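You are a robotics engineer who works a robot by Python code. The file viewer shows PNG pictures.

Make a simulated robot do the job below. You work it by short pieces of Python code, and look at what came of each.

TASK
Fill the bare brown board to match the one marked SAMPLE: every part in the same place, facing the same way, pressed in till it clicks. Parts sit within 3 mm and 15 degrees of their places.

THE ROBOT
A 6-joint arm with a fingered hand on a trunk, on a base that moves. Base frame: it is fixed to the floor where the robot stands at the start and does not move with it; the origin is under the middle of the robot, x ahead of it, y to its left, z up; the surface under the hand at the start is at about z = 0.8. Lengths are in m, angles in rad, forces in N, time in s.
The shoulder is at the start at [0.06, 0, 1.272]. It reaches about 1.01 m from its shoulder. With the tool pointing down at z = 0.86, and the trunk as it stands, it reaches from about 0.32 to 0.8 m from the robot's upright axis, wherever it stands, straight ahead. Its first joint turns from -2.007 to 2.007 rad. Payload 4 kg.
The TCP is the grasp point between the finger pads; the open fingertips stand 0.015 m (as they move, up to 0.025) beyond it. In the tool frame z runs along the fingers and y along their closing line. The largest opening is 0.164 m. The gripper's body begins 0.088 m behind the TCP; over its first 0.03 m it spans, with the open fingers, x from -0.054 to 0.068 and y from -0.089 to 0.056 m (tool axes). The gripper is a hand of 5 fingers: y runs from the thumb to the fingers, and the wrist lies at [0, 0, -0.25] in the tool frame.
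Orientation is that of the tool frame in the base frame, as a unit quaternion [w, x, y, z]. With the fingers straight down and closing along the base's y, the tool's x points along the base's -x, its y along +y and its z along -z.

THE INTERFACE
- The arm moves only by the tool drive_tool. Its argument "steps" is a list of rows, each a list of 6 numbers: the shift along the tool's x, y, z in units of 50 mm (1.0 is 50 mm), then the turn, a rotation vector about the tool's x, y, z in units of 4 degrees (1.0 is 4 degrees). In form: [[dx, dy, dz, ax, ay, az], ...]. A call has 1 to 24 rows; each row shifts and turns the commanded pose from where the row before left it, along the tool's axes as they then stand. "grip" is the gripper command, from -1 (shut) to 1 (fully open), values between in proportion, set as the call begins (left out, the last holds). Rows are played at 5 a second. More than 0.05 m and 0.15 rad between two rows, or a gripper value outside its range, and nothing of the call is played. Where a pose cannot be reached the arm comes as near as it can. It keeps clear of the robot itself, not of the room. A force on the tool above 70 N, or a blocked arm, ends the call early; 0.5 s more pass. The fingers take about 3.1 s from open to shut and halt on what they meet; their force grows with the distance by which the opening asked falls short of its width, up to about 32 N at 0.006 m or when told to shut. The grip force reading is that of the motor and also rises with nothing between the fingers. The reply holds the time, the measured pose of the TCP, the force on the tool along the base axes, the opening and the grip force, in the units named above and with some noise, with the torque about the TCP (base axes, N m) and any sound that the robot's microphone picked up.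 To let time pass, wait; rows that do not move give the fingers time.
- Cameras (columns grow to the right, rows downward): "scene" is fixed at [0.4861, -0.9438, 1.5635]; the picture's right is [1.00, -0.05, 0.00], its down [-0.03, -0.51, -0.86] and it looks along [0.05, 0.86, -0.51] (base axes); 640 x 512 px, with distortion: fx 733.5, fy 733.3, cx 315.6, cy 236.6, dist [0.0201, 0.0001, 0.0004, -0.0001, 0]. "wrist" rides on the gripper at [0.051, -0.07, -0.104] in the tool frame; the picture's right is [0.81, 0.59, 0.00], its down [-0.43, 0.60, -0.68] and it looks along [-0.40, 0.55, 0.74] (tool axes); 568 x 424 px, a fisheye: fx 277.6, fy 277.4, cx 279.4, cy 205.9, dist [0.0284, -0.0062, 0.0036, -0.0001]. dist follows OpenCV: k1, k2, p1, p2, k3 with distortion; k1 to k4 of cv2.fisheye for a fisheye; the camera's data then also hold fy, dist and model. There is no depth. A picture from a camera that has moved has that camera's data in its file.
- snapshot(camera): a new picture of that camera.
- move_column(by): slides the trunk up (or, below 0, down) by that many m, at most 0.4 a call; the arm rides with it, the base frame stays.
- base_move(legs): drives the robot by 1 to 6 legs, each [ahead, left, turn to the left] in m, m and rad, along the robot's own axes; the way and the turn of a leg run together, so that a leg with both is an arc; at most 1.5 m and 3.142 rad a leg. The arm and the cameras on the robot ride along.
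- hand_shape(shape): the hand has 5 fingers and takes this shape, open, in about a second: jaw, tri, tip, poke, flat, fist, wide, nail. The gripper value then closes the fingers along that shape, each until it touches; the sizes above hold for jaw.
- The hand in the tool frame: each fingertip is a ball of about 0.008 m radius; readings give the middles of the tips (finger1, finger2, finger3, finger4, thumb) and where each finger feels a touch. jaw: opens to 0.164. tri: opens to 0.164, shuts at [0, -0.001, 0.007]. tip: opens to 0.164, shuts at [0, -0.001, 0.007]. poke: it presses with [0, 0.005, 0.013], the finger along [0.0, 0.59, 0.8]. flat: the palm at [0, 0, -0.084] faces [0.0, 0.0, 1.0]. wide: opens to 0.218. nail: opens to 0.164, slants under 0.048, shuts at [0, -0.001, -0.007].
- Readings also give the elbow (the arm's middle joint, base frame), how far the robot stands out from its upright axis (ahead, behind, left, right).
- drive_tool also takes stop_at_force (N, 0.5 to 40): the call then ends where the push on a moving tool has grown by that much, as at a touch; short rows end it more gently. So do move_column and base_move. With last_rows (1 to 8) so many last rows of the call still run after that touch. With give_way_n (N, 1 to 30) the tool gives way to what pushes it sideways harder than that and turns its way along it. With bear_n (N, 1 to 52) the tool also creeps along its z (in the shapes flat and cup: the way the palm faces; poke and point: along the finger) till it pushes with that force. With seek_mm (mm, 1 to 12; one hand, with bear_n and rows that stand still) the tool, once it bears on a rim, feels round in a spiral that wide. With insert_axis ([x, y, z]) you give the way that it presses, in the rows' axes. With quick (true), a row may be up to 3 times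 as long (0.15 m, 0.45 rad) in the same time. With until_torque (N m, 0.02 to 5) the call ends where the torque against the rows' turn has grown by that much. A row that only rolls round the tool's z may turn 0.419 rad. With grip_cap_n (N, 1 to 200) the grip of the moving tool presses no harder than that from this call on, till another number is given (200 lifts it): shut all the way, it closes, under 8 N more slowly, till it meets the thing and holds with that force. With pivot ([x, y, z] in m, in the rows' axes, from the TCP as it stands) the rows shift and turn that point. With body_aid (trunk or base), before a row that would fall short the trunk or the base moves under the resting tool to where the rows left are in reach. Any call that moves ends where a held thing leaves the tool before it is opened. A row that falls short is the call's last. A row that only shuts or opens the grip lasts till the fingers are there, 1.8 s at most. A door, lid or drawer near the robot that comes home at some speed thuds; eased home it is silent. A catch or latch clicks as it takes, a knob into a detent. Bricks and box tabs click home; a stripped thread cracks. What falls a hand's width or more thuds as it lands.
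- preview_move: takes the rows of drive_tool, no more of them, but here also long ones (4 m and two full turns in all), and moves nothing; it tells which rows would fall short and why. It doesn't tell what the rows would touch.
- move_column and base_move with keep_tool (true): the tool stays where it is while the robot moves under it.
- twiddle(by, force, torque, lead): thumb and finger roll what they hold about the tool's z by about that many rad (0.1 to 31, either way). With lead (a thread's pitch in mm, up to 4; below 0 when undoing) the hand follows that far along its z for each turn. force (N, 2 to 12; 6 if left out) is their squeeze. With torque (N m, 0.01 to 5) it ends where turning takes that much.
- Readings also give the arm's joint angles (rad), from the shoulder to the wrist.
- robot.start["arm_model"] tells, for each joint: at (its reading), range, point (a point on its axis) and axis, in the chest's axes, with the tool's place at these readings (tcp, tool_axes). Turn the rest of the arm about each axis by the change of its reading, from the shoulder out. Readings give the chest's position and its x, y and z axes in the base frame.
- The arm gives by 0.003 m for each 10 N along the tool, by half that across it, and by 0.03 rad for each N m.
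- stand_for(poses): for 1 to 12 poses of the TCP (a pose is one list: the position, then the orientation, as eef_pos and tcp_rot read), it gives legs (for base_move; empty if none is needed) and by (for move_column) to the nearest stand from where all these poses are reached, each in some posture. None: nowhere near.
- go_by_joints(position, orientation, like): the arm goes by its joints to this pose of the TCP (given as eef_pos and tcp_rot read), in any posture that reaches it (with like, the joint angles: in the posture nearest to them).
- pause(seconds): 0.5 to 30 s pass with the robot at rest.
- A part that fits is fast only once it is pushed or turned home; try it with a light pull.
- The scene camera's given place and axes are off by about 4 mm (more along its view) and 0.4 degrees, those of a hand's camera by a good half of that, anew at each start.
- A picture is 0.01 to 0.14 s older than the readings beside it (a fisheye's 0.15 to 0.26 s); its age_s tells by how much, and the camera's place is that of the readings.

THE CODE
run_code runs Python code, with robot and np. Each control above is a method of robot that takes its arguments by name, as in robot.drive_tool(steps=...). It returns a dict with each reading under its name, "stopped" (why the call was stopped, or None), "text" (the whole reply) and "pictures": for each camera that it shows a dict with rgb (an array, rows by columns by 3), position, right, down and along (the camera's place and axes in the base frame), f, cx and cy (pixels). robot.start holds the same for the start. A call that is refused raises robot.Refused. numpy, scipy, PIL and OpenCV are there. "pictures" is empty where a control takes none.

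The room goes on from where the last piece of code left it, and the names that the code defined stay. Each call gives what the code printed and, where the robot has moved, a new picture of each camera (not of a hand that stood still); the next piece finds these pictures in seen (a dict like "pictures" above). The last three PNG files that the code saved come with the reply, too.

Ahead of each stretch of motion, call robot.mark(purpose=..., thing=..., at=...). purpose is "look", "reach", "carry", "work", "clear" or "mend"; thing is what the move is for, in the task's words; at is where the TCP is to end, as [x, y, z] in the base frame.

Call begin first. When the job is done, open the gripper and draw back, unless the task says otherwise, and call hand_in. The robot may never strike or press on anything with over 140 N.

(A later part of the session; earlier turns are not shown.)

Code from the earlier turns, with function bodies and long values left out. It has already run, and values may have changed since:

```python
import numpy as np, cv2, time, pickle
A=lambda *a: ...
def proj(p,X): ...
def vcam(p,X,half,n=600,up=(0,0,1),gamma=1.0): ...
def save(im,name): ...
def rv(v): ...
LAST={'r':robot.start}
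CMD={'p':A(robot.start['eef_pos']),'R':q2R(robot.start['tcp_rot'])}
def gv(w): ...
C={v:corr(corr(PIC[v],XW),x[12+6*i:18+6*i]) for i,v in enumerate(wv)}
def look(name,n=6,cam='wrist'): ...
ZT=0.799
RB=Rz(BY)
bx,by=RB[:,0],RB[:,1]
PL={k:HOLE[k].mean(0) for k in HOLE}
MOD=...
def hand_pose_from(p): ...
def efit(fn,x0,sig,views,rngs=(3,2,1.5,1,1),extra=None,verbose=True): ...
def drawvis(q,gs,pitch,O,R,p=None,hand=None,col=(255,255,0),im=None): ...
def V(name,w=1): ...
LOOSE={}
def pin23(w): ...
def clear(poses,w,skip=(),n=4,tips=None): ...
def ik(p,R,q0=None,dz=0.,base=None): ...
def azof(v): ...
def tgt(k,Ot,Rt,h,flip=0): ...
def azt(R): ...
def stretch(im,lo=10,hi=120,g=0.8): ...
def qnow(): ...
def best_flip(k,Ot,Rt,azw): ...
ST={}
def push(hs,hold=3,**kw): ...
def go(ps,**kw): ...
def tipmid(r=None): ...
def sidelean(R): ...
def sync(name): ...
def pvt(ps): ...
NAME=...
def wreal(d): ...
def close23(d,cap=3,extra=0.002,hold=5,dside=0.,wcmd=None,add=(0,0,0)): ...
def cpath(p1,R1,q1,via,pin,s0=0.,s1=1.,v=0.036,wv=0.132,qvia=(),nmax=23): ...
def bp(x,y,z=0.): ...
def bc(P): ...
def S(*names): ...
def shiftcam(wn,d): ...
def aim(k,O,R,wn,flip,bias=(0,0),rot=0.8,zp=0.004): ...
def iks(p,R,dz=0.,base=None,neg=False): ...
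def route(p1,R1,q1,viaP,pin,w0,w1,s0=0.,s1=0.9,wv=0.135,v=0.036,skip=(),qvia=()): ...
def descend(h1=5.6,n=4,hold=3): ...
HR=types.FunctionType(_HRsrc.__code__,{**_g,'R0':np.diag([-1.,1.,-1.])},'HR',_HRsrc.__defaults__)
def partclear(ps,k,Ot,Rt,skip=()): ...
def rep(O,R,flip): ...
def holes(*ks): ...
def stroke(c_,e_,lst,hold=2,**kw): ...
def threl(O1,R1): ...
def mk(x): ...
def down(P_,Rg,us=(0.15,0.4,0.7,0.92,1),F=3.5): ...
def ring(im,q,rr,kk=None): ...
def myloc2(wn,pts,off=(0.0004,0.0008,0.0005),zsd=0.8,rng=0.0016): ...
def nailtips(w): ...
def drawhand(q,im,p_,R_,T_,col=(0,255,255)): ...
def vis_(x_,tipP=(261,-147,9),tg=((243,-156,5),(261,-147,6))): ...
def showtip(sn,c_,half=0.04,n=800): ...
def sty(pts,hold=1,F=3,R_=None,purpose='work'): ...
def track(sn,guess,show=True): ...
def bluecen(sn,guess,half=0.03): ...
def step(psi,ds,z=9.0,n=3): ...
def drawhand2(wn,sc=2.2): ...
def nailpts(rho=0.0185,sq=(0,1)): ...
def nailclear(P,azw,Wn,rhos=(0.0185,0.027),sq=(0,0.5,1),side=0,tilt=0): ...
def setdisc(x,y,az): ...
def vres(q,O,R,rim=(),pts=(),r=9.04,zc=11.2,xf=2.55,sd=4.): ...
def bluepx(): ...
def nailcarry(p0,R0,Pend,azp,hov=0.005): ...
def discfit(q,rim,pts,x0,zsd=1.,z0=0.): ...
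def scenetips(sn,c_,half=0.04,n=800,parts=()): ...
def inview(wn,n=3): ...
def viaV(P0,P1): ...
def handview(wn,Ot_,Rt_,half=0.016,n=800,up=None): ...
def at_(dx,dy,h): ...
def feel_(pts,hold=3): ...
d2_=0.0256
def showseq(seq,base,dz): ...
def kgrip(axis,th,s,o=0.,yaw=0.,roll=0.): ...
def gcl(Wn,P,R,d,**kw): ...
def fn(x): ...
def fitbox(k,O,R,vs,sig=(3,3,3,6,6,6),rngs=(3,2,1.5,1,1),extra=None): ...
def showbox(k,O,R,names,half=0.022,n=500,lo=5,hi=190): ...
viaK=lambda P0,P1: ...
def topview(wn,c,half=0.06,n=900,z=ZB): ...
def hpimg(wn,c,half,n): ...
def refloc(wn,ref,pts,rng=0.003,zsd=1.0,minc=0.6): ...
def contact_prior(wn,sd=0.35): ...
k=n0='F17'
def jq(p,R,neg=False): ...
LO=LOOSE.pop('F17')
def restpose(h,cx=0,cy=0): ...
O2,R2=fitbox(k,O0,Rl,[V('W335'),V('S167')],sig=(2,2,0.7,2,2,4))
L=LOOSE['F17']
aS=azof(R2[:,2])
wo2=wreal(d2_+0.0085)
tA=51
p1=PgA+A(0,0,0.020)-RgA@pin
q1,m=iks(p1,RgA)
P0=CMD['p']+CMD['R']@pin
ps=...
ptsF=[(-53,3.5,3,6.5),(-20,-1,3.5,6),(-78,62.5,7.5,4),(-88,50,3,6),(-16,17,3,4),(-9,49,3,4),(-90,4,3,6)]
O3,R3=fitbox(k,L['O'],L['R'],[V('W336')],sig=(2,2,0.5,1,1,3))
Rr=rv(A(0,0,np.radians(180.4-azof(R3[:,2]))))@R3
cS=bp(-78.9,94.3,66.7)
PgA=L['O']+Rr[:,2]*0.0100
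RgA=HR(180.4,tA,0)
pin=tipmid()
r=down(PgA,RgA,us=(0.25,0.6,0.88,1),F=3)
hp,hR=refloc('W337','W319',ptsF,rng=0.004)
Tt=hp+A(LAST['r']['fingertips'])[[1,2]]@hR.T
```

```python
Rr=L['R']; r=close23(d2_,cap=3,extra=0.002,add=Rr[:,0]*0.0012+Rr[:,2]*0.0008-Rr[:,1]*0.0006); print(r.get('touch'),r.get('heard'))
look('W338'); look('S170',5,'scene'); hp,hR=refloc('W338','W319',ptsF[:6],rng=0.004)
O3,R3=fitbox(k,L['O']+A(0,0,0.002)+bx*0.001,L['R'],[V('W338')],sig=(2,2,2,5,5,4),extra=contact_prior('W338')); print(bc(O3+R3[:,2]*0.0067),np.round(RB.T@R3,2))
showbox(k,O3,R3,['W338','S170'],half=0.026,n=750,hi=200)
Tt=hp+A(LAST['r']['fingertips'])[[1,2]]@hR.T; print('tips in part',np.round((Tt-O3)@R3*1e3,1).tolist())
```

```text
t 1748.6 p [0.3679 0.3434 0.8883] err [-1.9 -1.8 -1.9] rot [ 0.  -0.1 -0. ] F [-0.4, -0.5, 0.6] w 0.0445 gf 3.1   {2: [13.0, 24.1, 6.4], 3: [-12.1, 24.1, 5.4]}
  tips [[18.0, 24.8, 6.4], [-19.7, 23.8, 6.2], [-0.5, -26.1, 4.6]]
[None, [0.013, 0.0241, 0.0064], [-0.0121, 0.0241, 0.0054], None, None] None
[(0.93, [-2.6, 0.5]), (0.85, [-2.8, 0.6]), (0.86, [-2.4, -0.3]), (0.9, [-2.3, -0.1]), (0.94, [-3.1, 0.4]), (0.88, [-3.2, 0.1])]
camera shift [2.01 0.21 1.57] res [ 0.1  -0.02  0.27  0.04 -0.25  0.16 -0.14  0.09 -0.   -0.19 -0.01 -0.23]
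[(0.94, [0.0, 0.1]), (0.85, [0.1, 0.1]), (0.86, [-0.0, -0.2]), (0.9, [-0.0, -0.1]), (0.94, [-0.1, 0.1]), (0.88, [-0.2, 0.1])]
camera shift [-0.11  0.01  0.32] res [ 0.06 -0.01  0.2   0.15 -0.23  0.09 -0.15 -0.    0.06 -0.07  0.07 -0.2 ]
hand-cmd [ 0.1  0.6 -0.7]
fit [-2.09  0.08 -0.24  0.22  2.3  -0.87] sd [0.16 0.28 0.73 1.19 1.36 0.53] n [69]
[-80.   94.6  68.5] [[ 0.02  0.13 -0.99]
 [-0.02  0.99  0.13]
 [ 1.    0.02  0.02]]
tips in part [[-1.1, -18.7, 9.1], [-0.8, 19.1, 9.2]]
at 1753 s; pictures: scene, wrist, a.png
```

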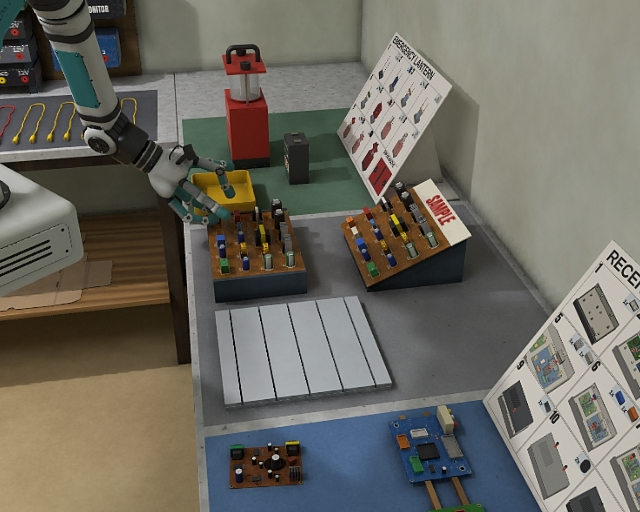

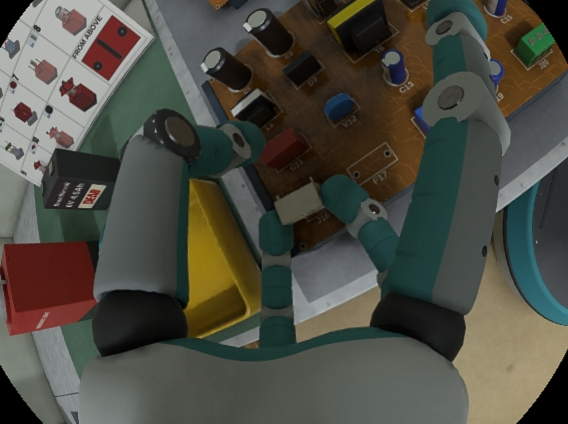

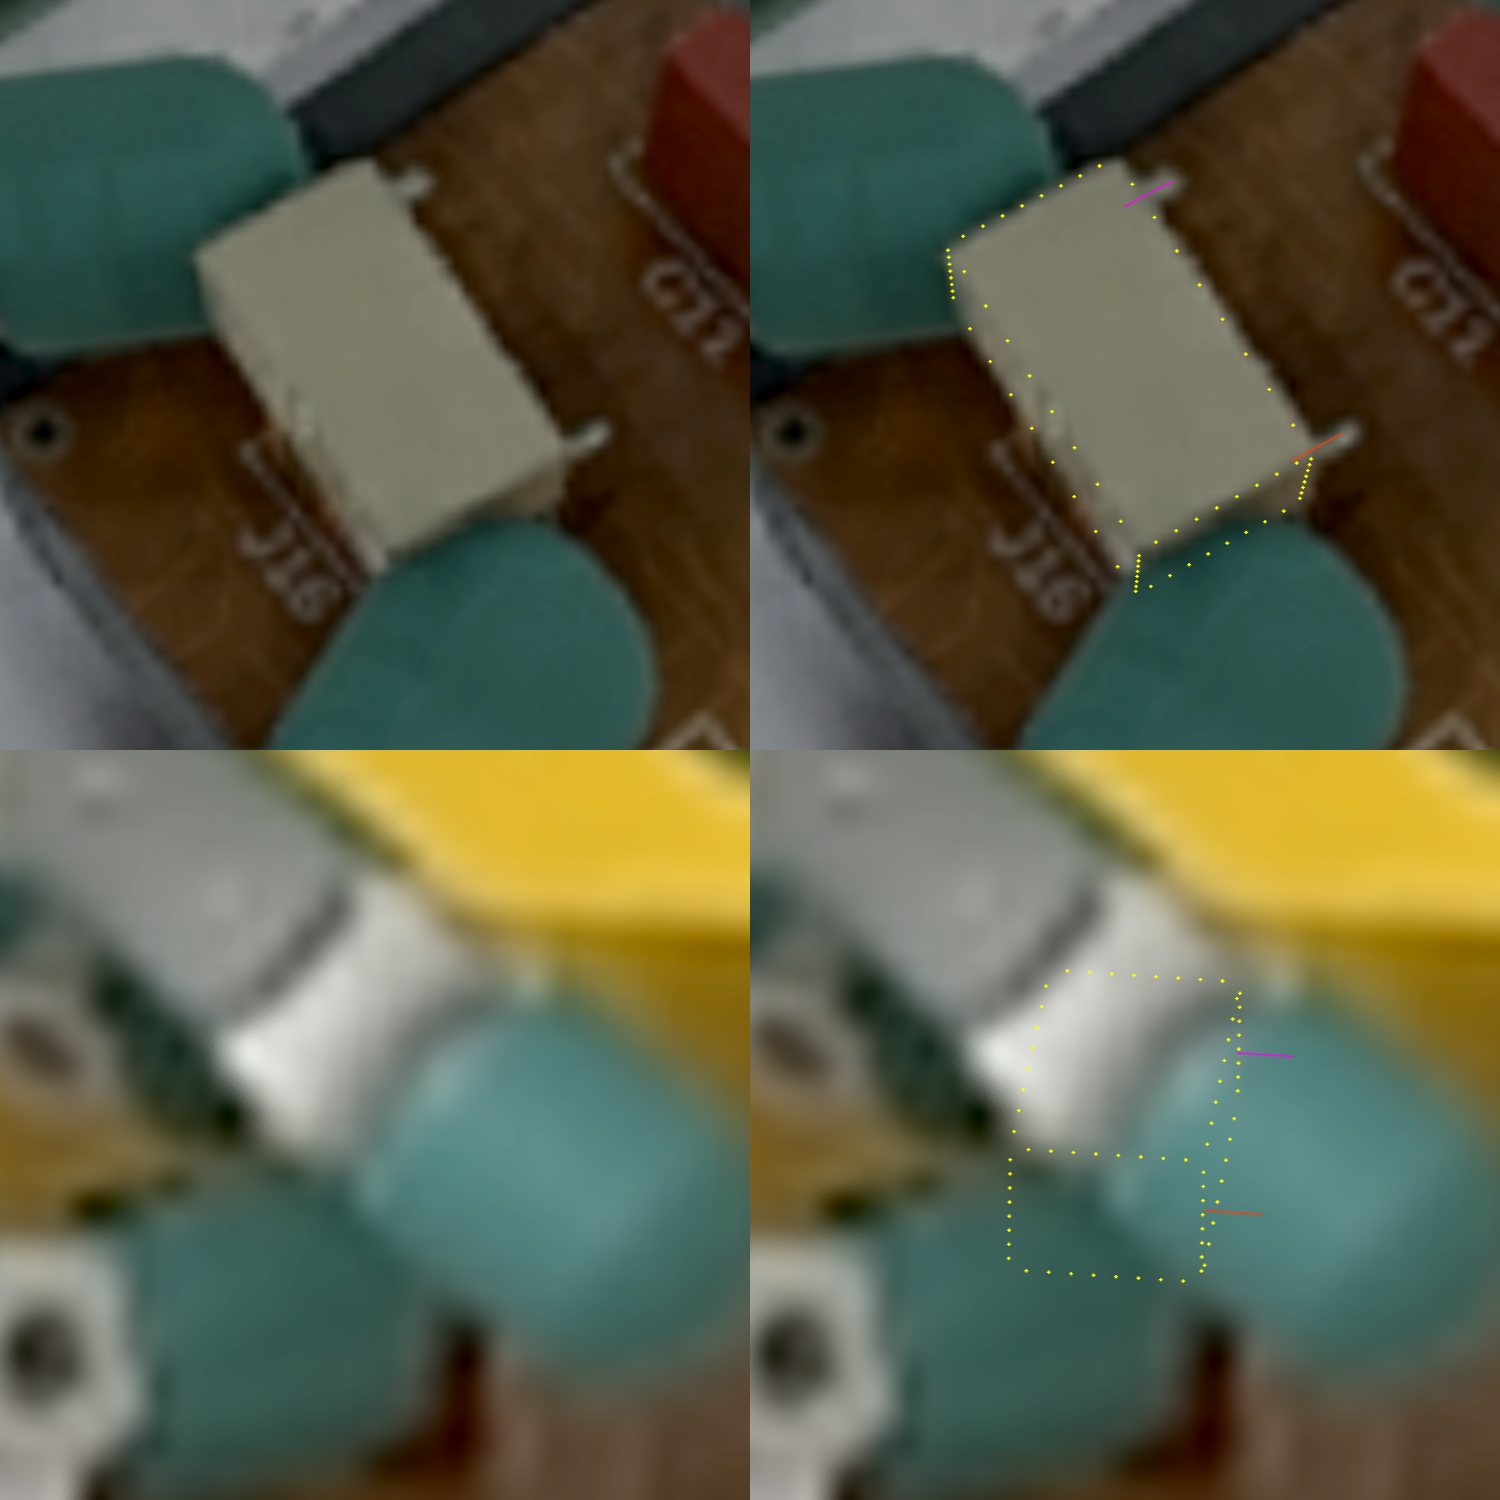

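```python
LO=LOOSE.pop('F17'); Ot=hR.T@(O3-hp); Rt=hR.T@R3; flip=best_flip(k,Ot,Rt,7); w=LAST['r']['width']; tipsN=A(LAST['r']['fingertips'])
p1,R1=tgt(k,Ot,Rt,0.014,flip); q1,m=iks(p1,R1); print(flip,np.round(azt(R1),1),sidelean(R1),np.round(q1,2),m,np.round(qnow(),2))
print(clear([tgt(k,Ot,Rt,0,flip)],w,n=5,tips=tipsN))
pin=tipmid(); P0=CMD['p']+CMD['R']@pin; P1=p1+R1@pin
via=[(0.1,P0+A(0,0,0.018)),(0.45,bp(-88,72,106)),(0.86,P1+A(0,0,0.02)-bx*0.002)]
ps=cpath(p1,R1,q1,via,pin,s0=0.06,s1=0.95,wv=0.19,v=0.03); print(len(ps),pvt(ps),partclear(ps,k,Ot,Rt)); qq=qnow()
for p_,R_ in ps:
    qq=ik(p_,R_,qq)[0]; print(np.round(qq[3:],2),np.round(bc(p_+R_@pin)),np.round(azt(R_)),round(sidelean(R_)),[c[:3] for c in clear([(p_,R_)],w,n=2,tips=tipsN)])
```

```text
180 [  7.8 -37.7] -0.8335838473040208 [-0.59  1.01  0.    1.84 -1.5   0.62  2.64] 0.36398474152404425 [-0.65  1.11  0.    1.62 -1.38  0.9  -0.53]
[(0.4, 'board', 'f2.n', 0), (4.0, 'bJ16', 'f2.0', 0), (6.3, 'bK18', 'f3.0', 0), (16.8, 'bin', 'f1.0', 0), (17.2, 'table', 'th.0', 0)]
19 every row is in reach [(7.7, 'bJ16', 0), (10.0, 'board', 18), (24.1, 'bK18', 18), (24.6, 'bC11', 0), (30.7, 'bV12', 18)]
[ 1.64 -1.38  0.9  -0.53] [-83.  95.  79.] [-180.   51.] 0 [(11.4, 'bJ16', 'f2.0'), (24.7, 'board', 'f2.0')]
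[ 1.67 -1.38  0.89 -0.39] [-83.  95.  86.] [176.  50.] -7 [(16.2, 'bJ16', 'f2.0'), (29.9, 'board', 'f2.0')]
[ 1.71 -1.39  0.87 -0.2 ] [-83.  94.  91.] [169.  48.] -15 [(18.7, 'bJ16', 'f2.0'), (32.2, 'board', 'f2.0')]
[ 1.74 -1.4   0.85 -0.  ] [-84.  91.  96.] [161.  45.] -22 [(21.6, 'bJ16', 'f2.0'), (33.6, 'bC19', 'f1.0')]
[ 1.78 -1.4   0.84  0.19] [-85.  87. 100.] [152.  40.] -29 [(24.6, 'bJ16', 'f2.0'), (34.9, 'bC19', 'f1.0')]
[ 1.81 -1.41  0.82  0.39] [-86.  82. 103.] [142.  34.] -35 [(27.5, 'bJ16', 'f2.0'), (38.0, 'board', 'f2.0')]
[ 1.84 -1.42  0.8   0.59] [-87.  78. 105.] [130.  26.] -40 [(29.8, 'bJ16', 'f2.0'), (39.0, 'board', 'f2.0')]
[ 1.86 -1.43  0.78  0.78] [-88.  73. 106.] [117.  17.] -43 [(31.1, 'bJ16', 'f2.0'), (39.4, 'board', 'f2.0')]
[ 1.88 -1.43  0.77  0.98] [-88.  70. 106.] [102.   7.] -44 [(31.1, 'bJ16', 'f2.0'), (38.9, 'board', 'f2.n')]
[ 1.89 -1.44  0.75  1.17] [-88.  66. 105.] [87. -4.] -44 [(30.5, 'bJ16', 'f2.0'), (34.3, 'bK18', 'th.n')]
[ 1.9  -1.45  0.73  1.36] [-86.  62. 104.] [ 73. -13.] -41 [(28.6, 'bK18', 'th.n'), (29.3, 'bJ16', 'f2.0')]
[ 1.9  -1.46  0.72  1.55] [-85.  59. 101.] [ 61. -21.] -37 [(24.7, 'bK18', 'th.n'), (27.9, 'bJ16', 'f2.0')]
[ 1.9  -1.46  0.7   1.74] [-84.  55.  99.] [ 50. -27.] -32 [(21.7, 'bK18', 'th.n'), (26.2, 'bJ16', 'f2.0')]
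[ 1.9  -1.47  0.68  1.93] [-82.  53.  96.] [ 40. -32.] -26 [(21.1, 'bK18', 'th.n'), (21.2, 'board', 'th.n')]
[ 1.89 -1.48  0.67  2.12] [-80.  51.  93.] [ 31. -35.] -20 [(17.0, 'board', 'th.n'), (22.9, 'bJ16', 'f2.n')]
[ 1.88 -1.48  0.65  2.3 ] [-79.  50.  89.] [ 22. -37.] -13 [(13.9, 'board', 'th.n'), (21.1, 'bJ16', 'f2.n')]
[ 1.87 -1.49  0.63  2.49] [-78.  50.  84.] [ 14. -38.] -6 [(12.1, 'board', 'th.n'), (18.1, 'bJ16', 'f2.n')]
[ 1.86 -1.5   0.62  2.63] [-78.  50.  77.] [  8. -38.] -1 [(10.7, 'board', 'th.0'), (15.0, 'bJ16', 'f2.0')]
[ 1.84 -1.5   0.62  2.64] [-77.  50.  69.] [  8. -38.] -1 [(9.7, 'bJ16', 'f2.0'), (10.0, 'board', 'th.0')]
at 1755 s; pictures: scene, wrist
```

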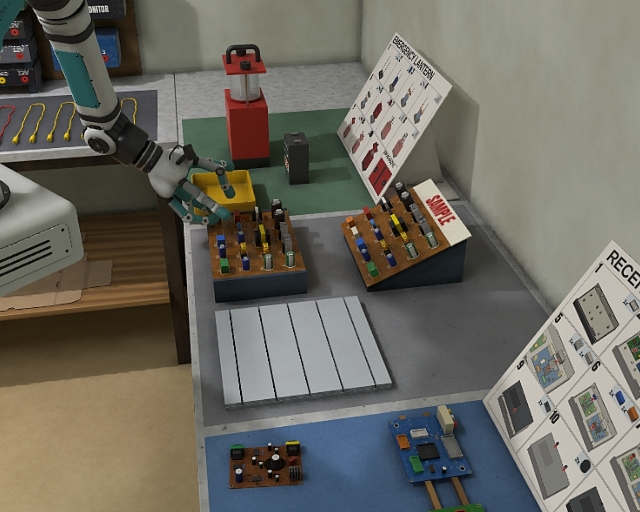

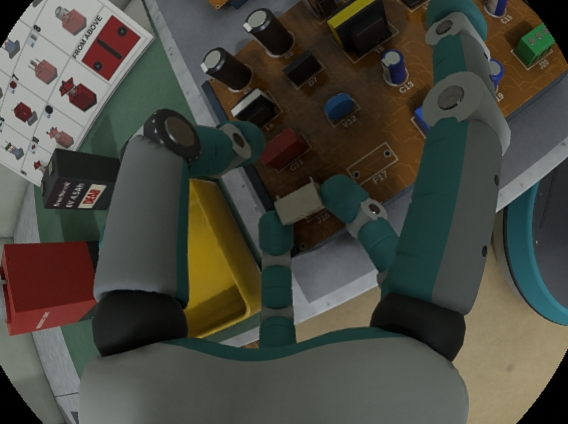

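```python
robot.mark(purpose='carry',thing=NAME[k],at=list(tgt(k,Ot,Rt,0,flip)[0]))
r=go([(CMD['p']+A(0,0,0.004),CMD['R'])]+ps+[ps[-1]]*2); print(r['stopped'],r.get('heard'),r.get('touch'),np.round(A(r['fingertips'])[[1,2,4]]*1e3,1).tolist())
look('W339'); look('S171',5,'scene'); hp,hR=hand_pose_from(C['W339']); print(np.round(RB.T@(hp-CMD['p'])*1e3,1))
showbox(k,hp+hR@Ot,hR@Rt,['W339','S171'],half=0.032,n=750,hi=200)
```

```text
t 1759.6 p [0.3462 0.2974 0.8551] err [-1.  -2.3 -2.7] rot [ 0.1 -0.1  0.2] F [0.56, -0.06, -0.01] w 0.0445 gf 2.5   {2: [13.7, 24.9, 7.3], 3: [-12.8, 24.0, 5.6]}
  q [-0.593, 1.014, 0.0, 1.847, -1.51, 0.623, 2.655]
None None [None, [0.0137, 0.0249, 0.0073], [-0.0128, 0.024, 0.0056], None, None] [[18.0, 24.8, 6.4], [-19.7, 23.8, 6.2], [-0.5, -26.1, 4.6]]
[-1.1  0.4 -3.4]
at 1763 s; pictures: scene, wrist, a.png
```

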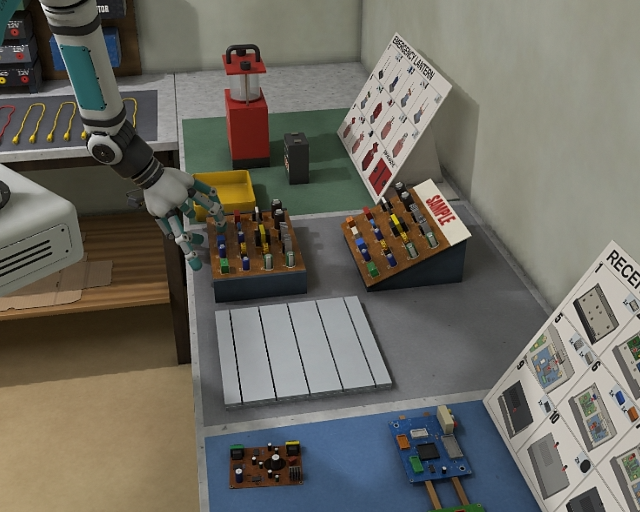

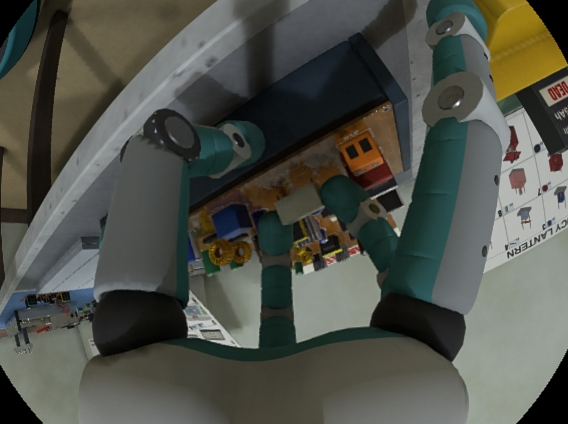

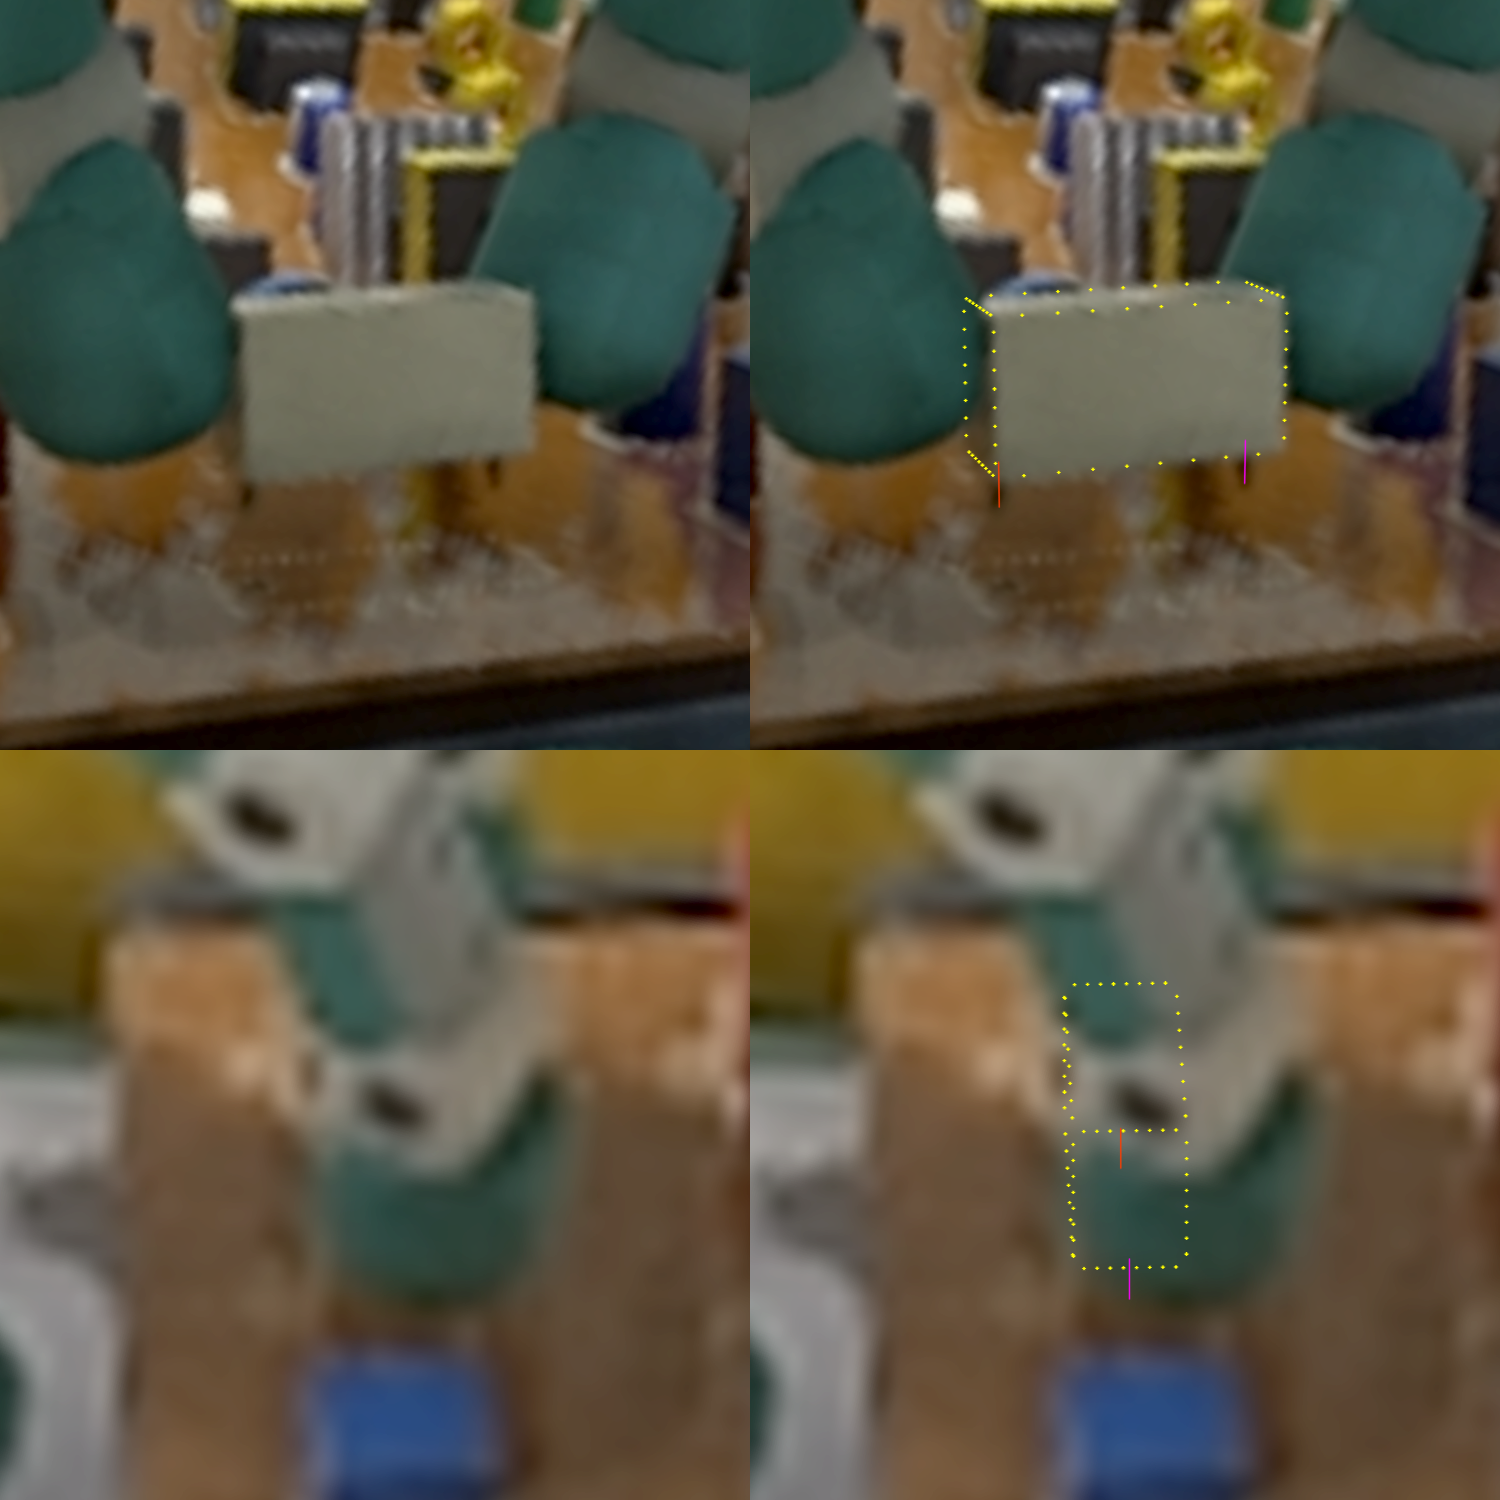

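```python
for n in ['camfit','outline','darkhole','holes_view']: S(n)
def frontview(wn,half=0.065,n=1600,hi=170,O=None,R=None):
    q=vcam(C[wn],PL['F17']+A(0,0,0.004),half,n); q['rgb']=stretch(q['rgb'],5,hi,0.75); im=q['rgb'].copy()
    for kk in ('J16','K18','C11'): im=drawvis(q,MOD[kk]['g'],MOD[kk]['pitch'],PL[kk],RB,im=im)
    if O is not None: im=drawvis(q,MOD[k]['g'],MOD[k]['pitch'],O,R,im=im)
    for X in holes('F17'):
        u=proj(q,X[None])[0]; cv2.circle(im,(int(u[0]),int(u[1])),3,(0,255,255),-1)
    a,b=n//2-330,n//2+230; return q,np.concatenate([q['rgb'][a:b],im[a:b]],0)
q,im=frontview('W339'); save(im,'a.png')
```

```text
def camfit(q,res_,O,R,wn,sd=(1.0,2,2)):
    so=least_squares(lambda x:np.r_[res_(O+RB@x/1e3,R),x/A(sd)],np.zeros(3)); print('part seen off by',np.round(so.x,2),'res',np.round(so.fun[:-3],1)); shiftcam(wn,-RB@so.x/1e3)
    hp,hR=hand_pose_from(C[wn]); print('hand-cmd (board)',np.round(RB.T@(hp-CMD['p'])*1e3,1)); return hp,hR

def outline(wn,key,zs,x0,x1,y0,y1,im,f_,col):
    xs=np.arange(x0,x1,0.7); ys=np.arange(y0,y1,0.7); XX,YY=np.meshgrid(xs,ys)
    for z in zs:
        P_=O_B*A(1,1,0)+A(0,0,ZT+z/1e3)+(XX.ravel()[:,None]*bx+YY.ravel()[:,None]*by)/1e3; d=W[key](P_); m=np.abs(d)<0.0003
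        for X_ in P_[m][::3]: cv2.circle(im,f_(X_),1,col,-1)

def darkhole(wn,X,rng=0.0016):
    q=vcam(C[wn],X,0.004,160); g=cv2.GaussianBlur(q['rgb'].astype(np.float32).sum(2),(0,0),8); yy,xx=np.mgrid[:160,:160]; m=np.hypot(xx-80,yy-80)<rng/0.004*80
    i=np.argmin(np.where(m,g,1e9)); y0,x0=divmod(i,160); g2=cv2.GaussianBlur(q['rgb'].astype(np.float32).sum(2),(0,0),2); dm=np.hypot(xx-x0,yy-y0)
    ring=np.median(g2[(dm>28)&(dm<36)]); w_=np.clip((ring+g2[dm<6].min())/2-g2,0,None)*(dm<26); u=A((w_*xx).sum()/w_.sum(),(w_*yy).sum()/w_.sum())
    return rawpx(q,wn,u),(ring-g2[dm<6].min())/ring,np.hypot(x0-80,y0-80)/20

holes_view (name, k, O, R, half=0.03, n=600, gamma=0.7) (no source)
at 1763 s; pictures: a.png
```

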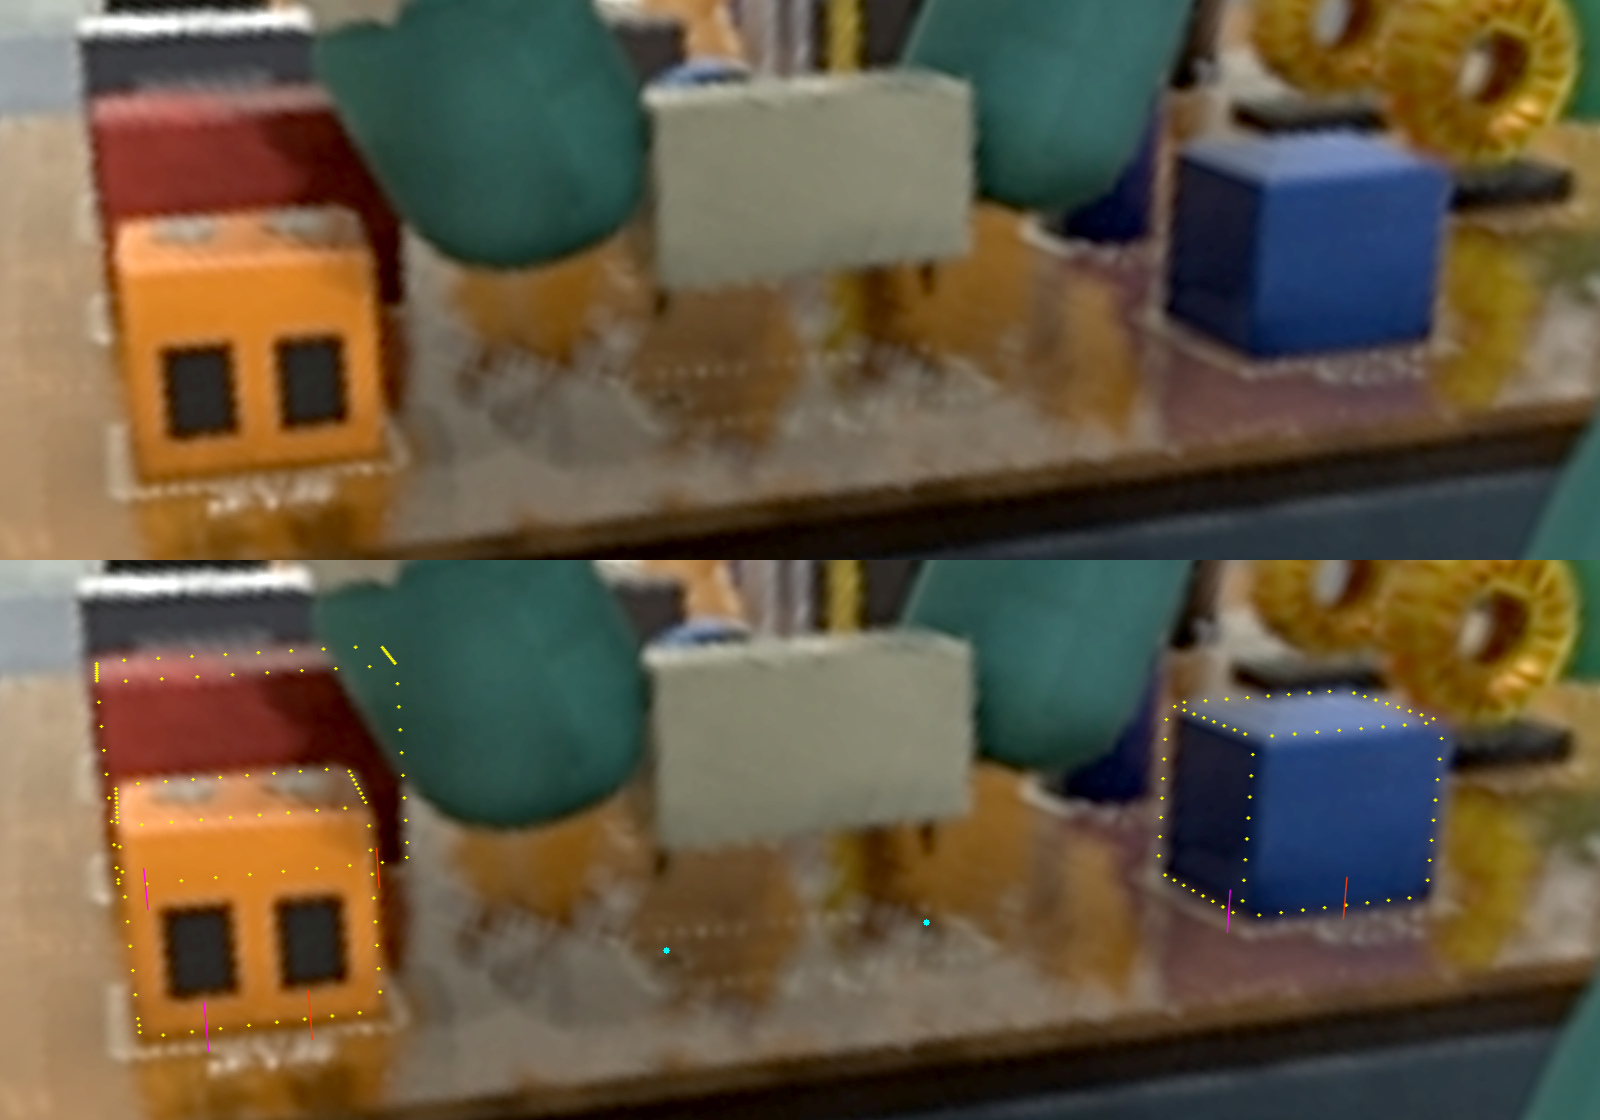

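```python
def boxesloc(wn,keys=('J16','K18'),sig=(1.5,1.5,1.5)):
    gs=[]
    for kk in keys:
        g=MOD[kk]['g'][0]; o=RB.T@(PL[kk]-PL['F17'])*1e3; gs.append(('b',g[1]+o[0],g[2]+o[0],g[3]+o[1],g[4]+o[1],g[5],g[6]))
    x=efit(lambda x:(gs,PL['F17']+RB@A(x[:3])/1e3,RB),np.zeros(3),sig,[V(wn)],rngs=(2,1.5,1,1),verbose=True); shiftcam(wn,-RB@A(x)/1e3)
    hp,hR=hand_pose_from(C[wn]); print('hand-cmd',np.round(RB.T@(hp-CMD['p'])*1e3,1)); return hp,hR
hp,hR=boxesloc('W339')
O3,R3=fitbox(k,hp+hR@Ot,hR@Rt,[V('W339')],sig=(1,1,1,2,2,2),extra=contact_prior('W339')); rep(O3,R3,flip)
Tt=hp+A(LAST['r']['fingertips'])[[1,2]]@hR.T; print('tips in part',np.round((Tt-O3)@R3*1e3,1).tolist())
q,im=frontview('W339',half=0.04,O=O3,R=R3); save(im,'a.png')
```

```text
fit [-1.14 -0.09 -0.25] sd [0.24 0.08 0.09] n [127]
hand-cmd [ 0.1  0.4 -3.1]
fit [ 0.2  -0.02  0.01 -0.38  1.14 -0.13] sd [0.61 0.17 0.14 0.47 1.09 1.05] n [64]
off [ 0.1  0.5 10.9] pins [0.1 0.5 6.9] rot [-0.1  1.1  0.1]
tips in part [[-0.8, -18.7, 9.2], [-0.6, 19.0, 9.2]]
at 1763 s; pictures: a.png
```

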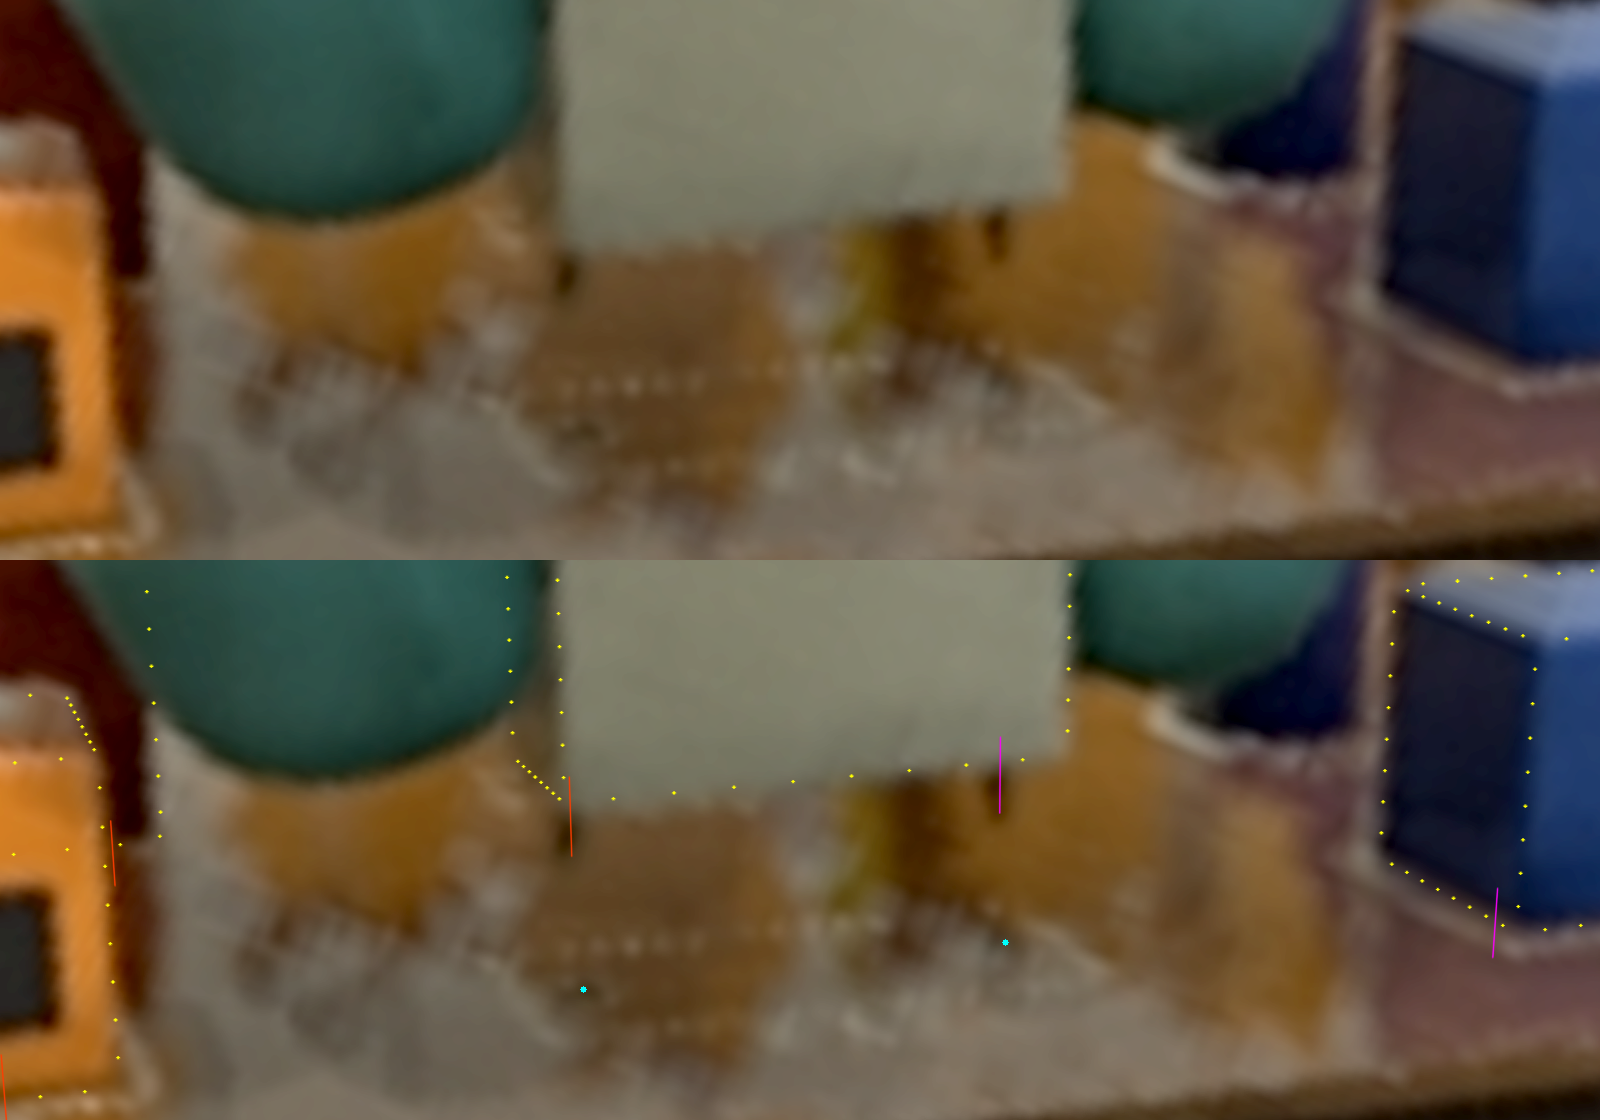

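```python
Ot,Rt=hR.T@(O3-hp),hR.T@R3
aim(k,O3,R3,'W339',flip,bias=(0,-0.15),rot=0.5); z0,R_=ST['zero']
r=descend(5.2,n=3)
look('W340'); hp,hR=boxesloc('W340'); O3,R3=hp+hR@Ot,hR@Rt; rep(O3,R3,flip)
q,im=frontview('W340',half=0.04,O=O3,R=R3); save(im,'a.png')
```

```text
t 1764.9 p [0.3459 0.2982 0.8497] err [-1.3 -0.9 -2.2] rot [-0.3 -0.1 -0.3] F [0.05, 0.04, 0.04] w 0.0445 gf 2.8   {2: [13.2, 23.2, 6.6], 3: [-13.5, 24.4, 6.6]}
fit [-1.02  0.41  1.45] sd [0.24 0.09 0.08] n [132]
hand-cmd [ 0.5  0.5 -3.3]
off [ 0.5 -0.3  5. ] pins [ 0.4 -0.3  1. ] rot [-0.4  0.6 -0.5]
at 1767 s; pictures: scene, wrist, a.png
```

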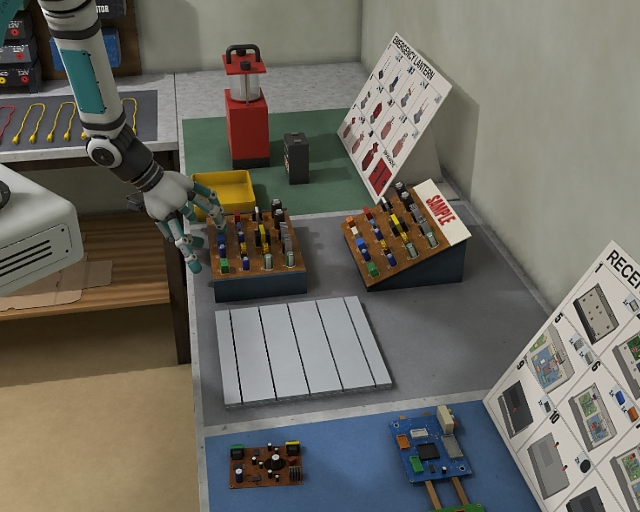

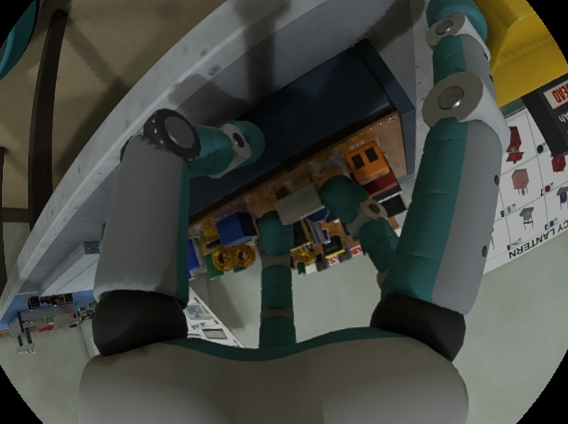

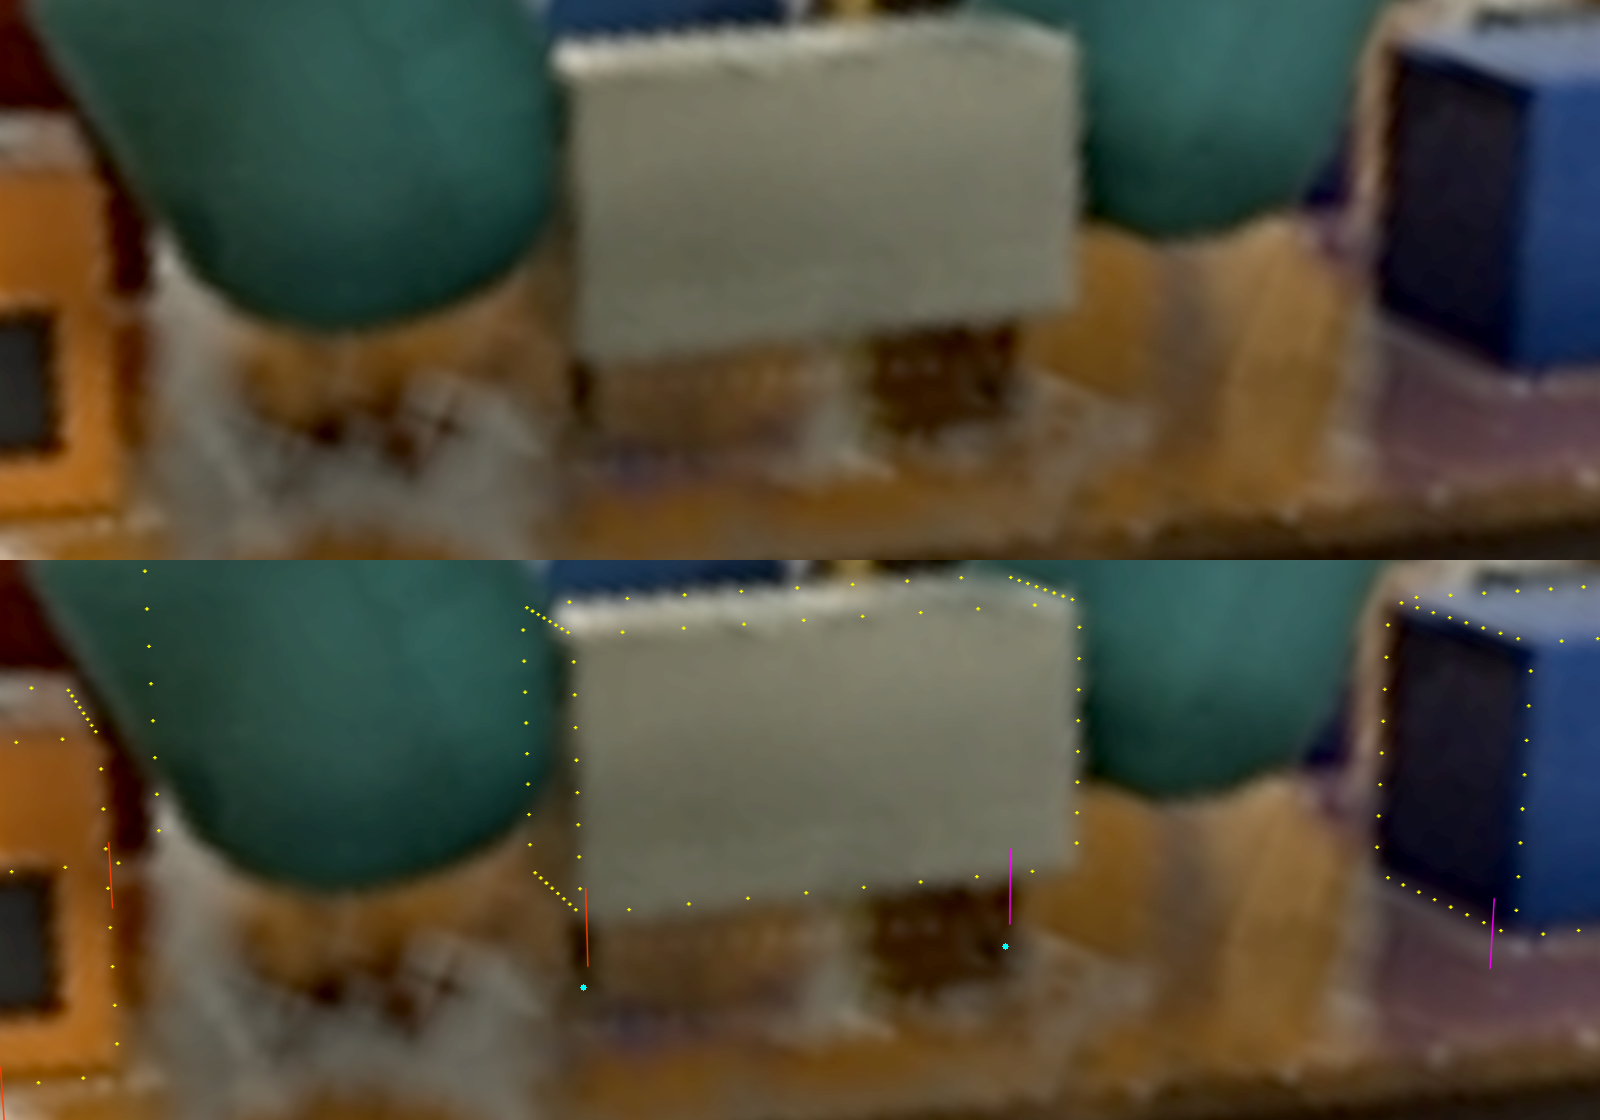

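```python
z0=z0+RB@A(-0.25,0.1,0)/1e3; ST['zero']=(z0,R_); robot.mark(purpose='work',thing=NAME[k],at=list(z0))
r=push([4.3,3.1,1.8]); print(np.round(RB.T@A(r['mean force']),2),r.get('heard'),np.round(A(r['fingertips'])[[1,2,4]]*1e3,1).tolist())
```

```text
t 1768.4 p [0.3462 0.2982 0.8464] err [-0.8 -1.  -2.1] rot [-0.3 -0.1 -0.3] F [-0.3, -0.26, 0.19] w 0.0439 gf 3.2   
[-0.33 -0.22  0.19] None [[16.7, 23.0, 6.3], [-18.0, 24.5, 5.4], [-0.5, -26.1, 4.6]]
at 1769 s; pictures: scene, wrist
```

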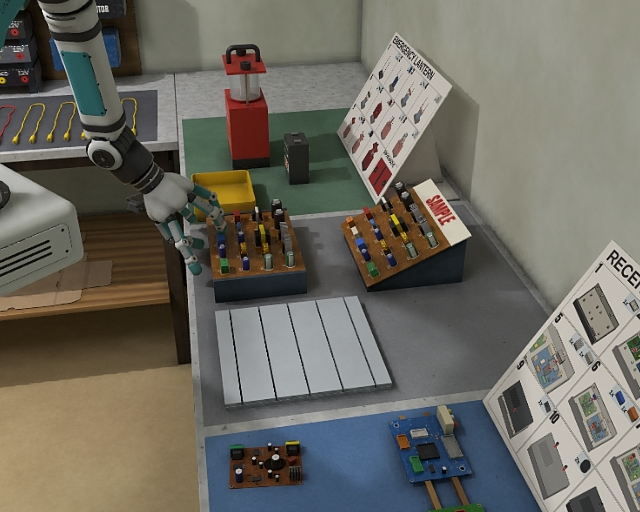

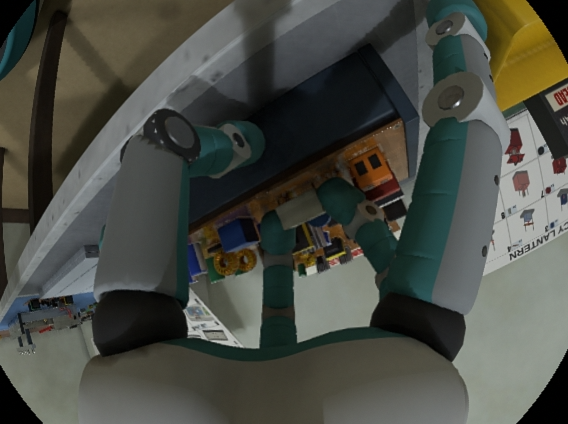

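```python
print(r['text'][:1200])
look('W341'); look('S172',5,'scene'); hp,hR=boxesloc('W341'); O3,R3=hp+hR@Ot,hR@Rt; rep(O3,R3,flip)
q,im=frontview('W341',half=0.04,O=O3,R=R3); save(im,'a.png')
q=vcam(C['S172'],O3+R3[:,2]*0.006,0.03,700); q['rgb']=stretch(q['rgb'],5,190,0.75); save(np.concatenate([q['rgb'],drawvis(q,MOD[k]['g'],MOD[k]['pitch'],O3,R3)],1),'b.png')
```

```text
t: 1768.4
eef_pos: [0.3462, 0.2982, 0.8464]
tcp_rot: [0.223, 0.621, 0.712, 0.241]
wrist_force: [0.3, 0.3, 0.0]
mean force: [-0.3, -0.26, 0.19]
moment: [0.0, 0.03, 0.02]
width: 0.0439
grasp_force: 3.2
shape: tip
fingertips: [[0.1028, -0.0331, -0.0022], [0.0167, 0.023, 0.0063], [-0.018, 0.0245, 0.0054], [-0.1017, -0.033, -0.0018], [-0.0005, -0.0261, 0.0046]]
joint angles: [-0.597, 1.044, 0.0, 1.826, -1.513, 0.635, 2.67]
elbow: [0.1626, 0.1342, 1.4234]
joints allow a turn about the tool's z of: [0.349, -5.585]
trunk travel left (down, up): [-0.807, 0.183]
robot x, y, heading: [0.0624, -0.2243, 0.786]
stands out: [0.624, 0.337, 0.331, 0.308]
chest position: [0.0617, -0.2229, 1.279]
chest axes: [[0.707, 0.7072, -0.0015], [-0.7072, 0.707, -0.002], [-0.0004, 0.0025, 1.0]]
fit [-1.31 -0.56  0.7 ] sd [0.24 0.09 0.08] n [132]
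hand-cmd [ 0.7  0.4 -3.6]
off [ 0.4 -0.2  1.2] pins [ 0.4 -0.3 -2.8] rot [-0.4  0.7 -0.4]
at 1774 s; pictures: a.png, b.png
```

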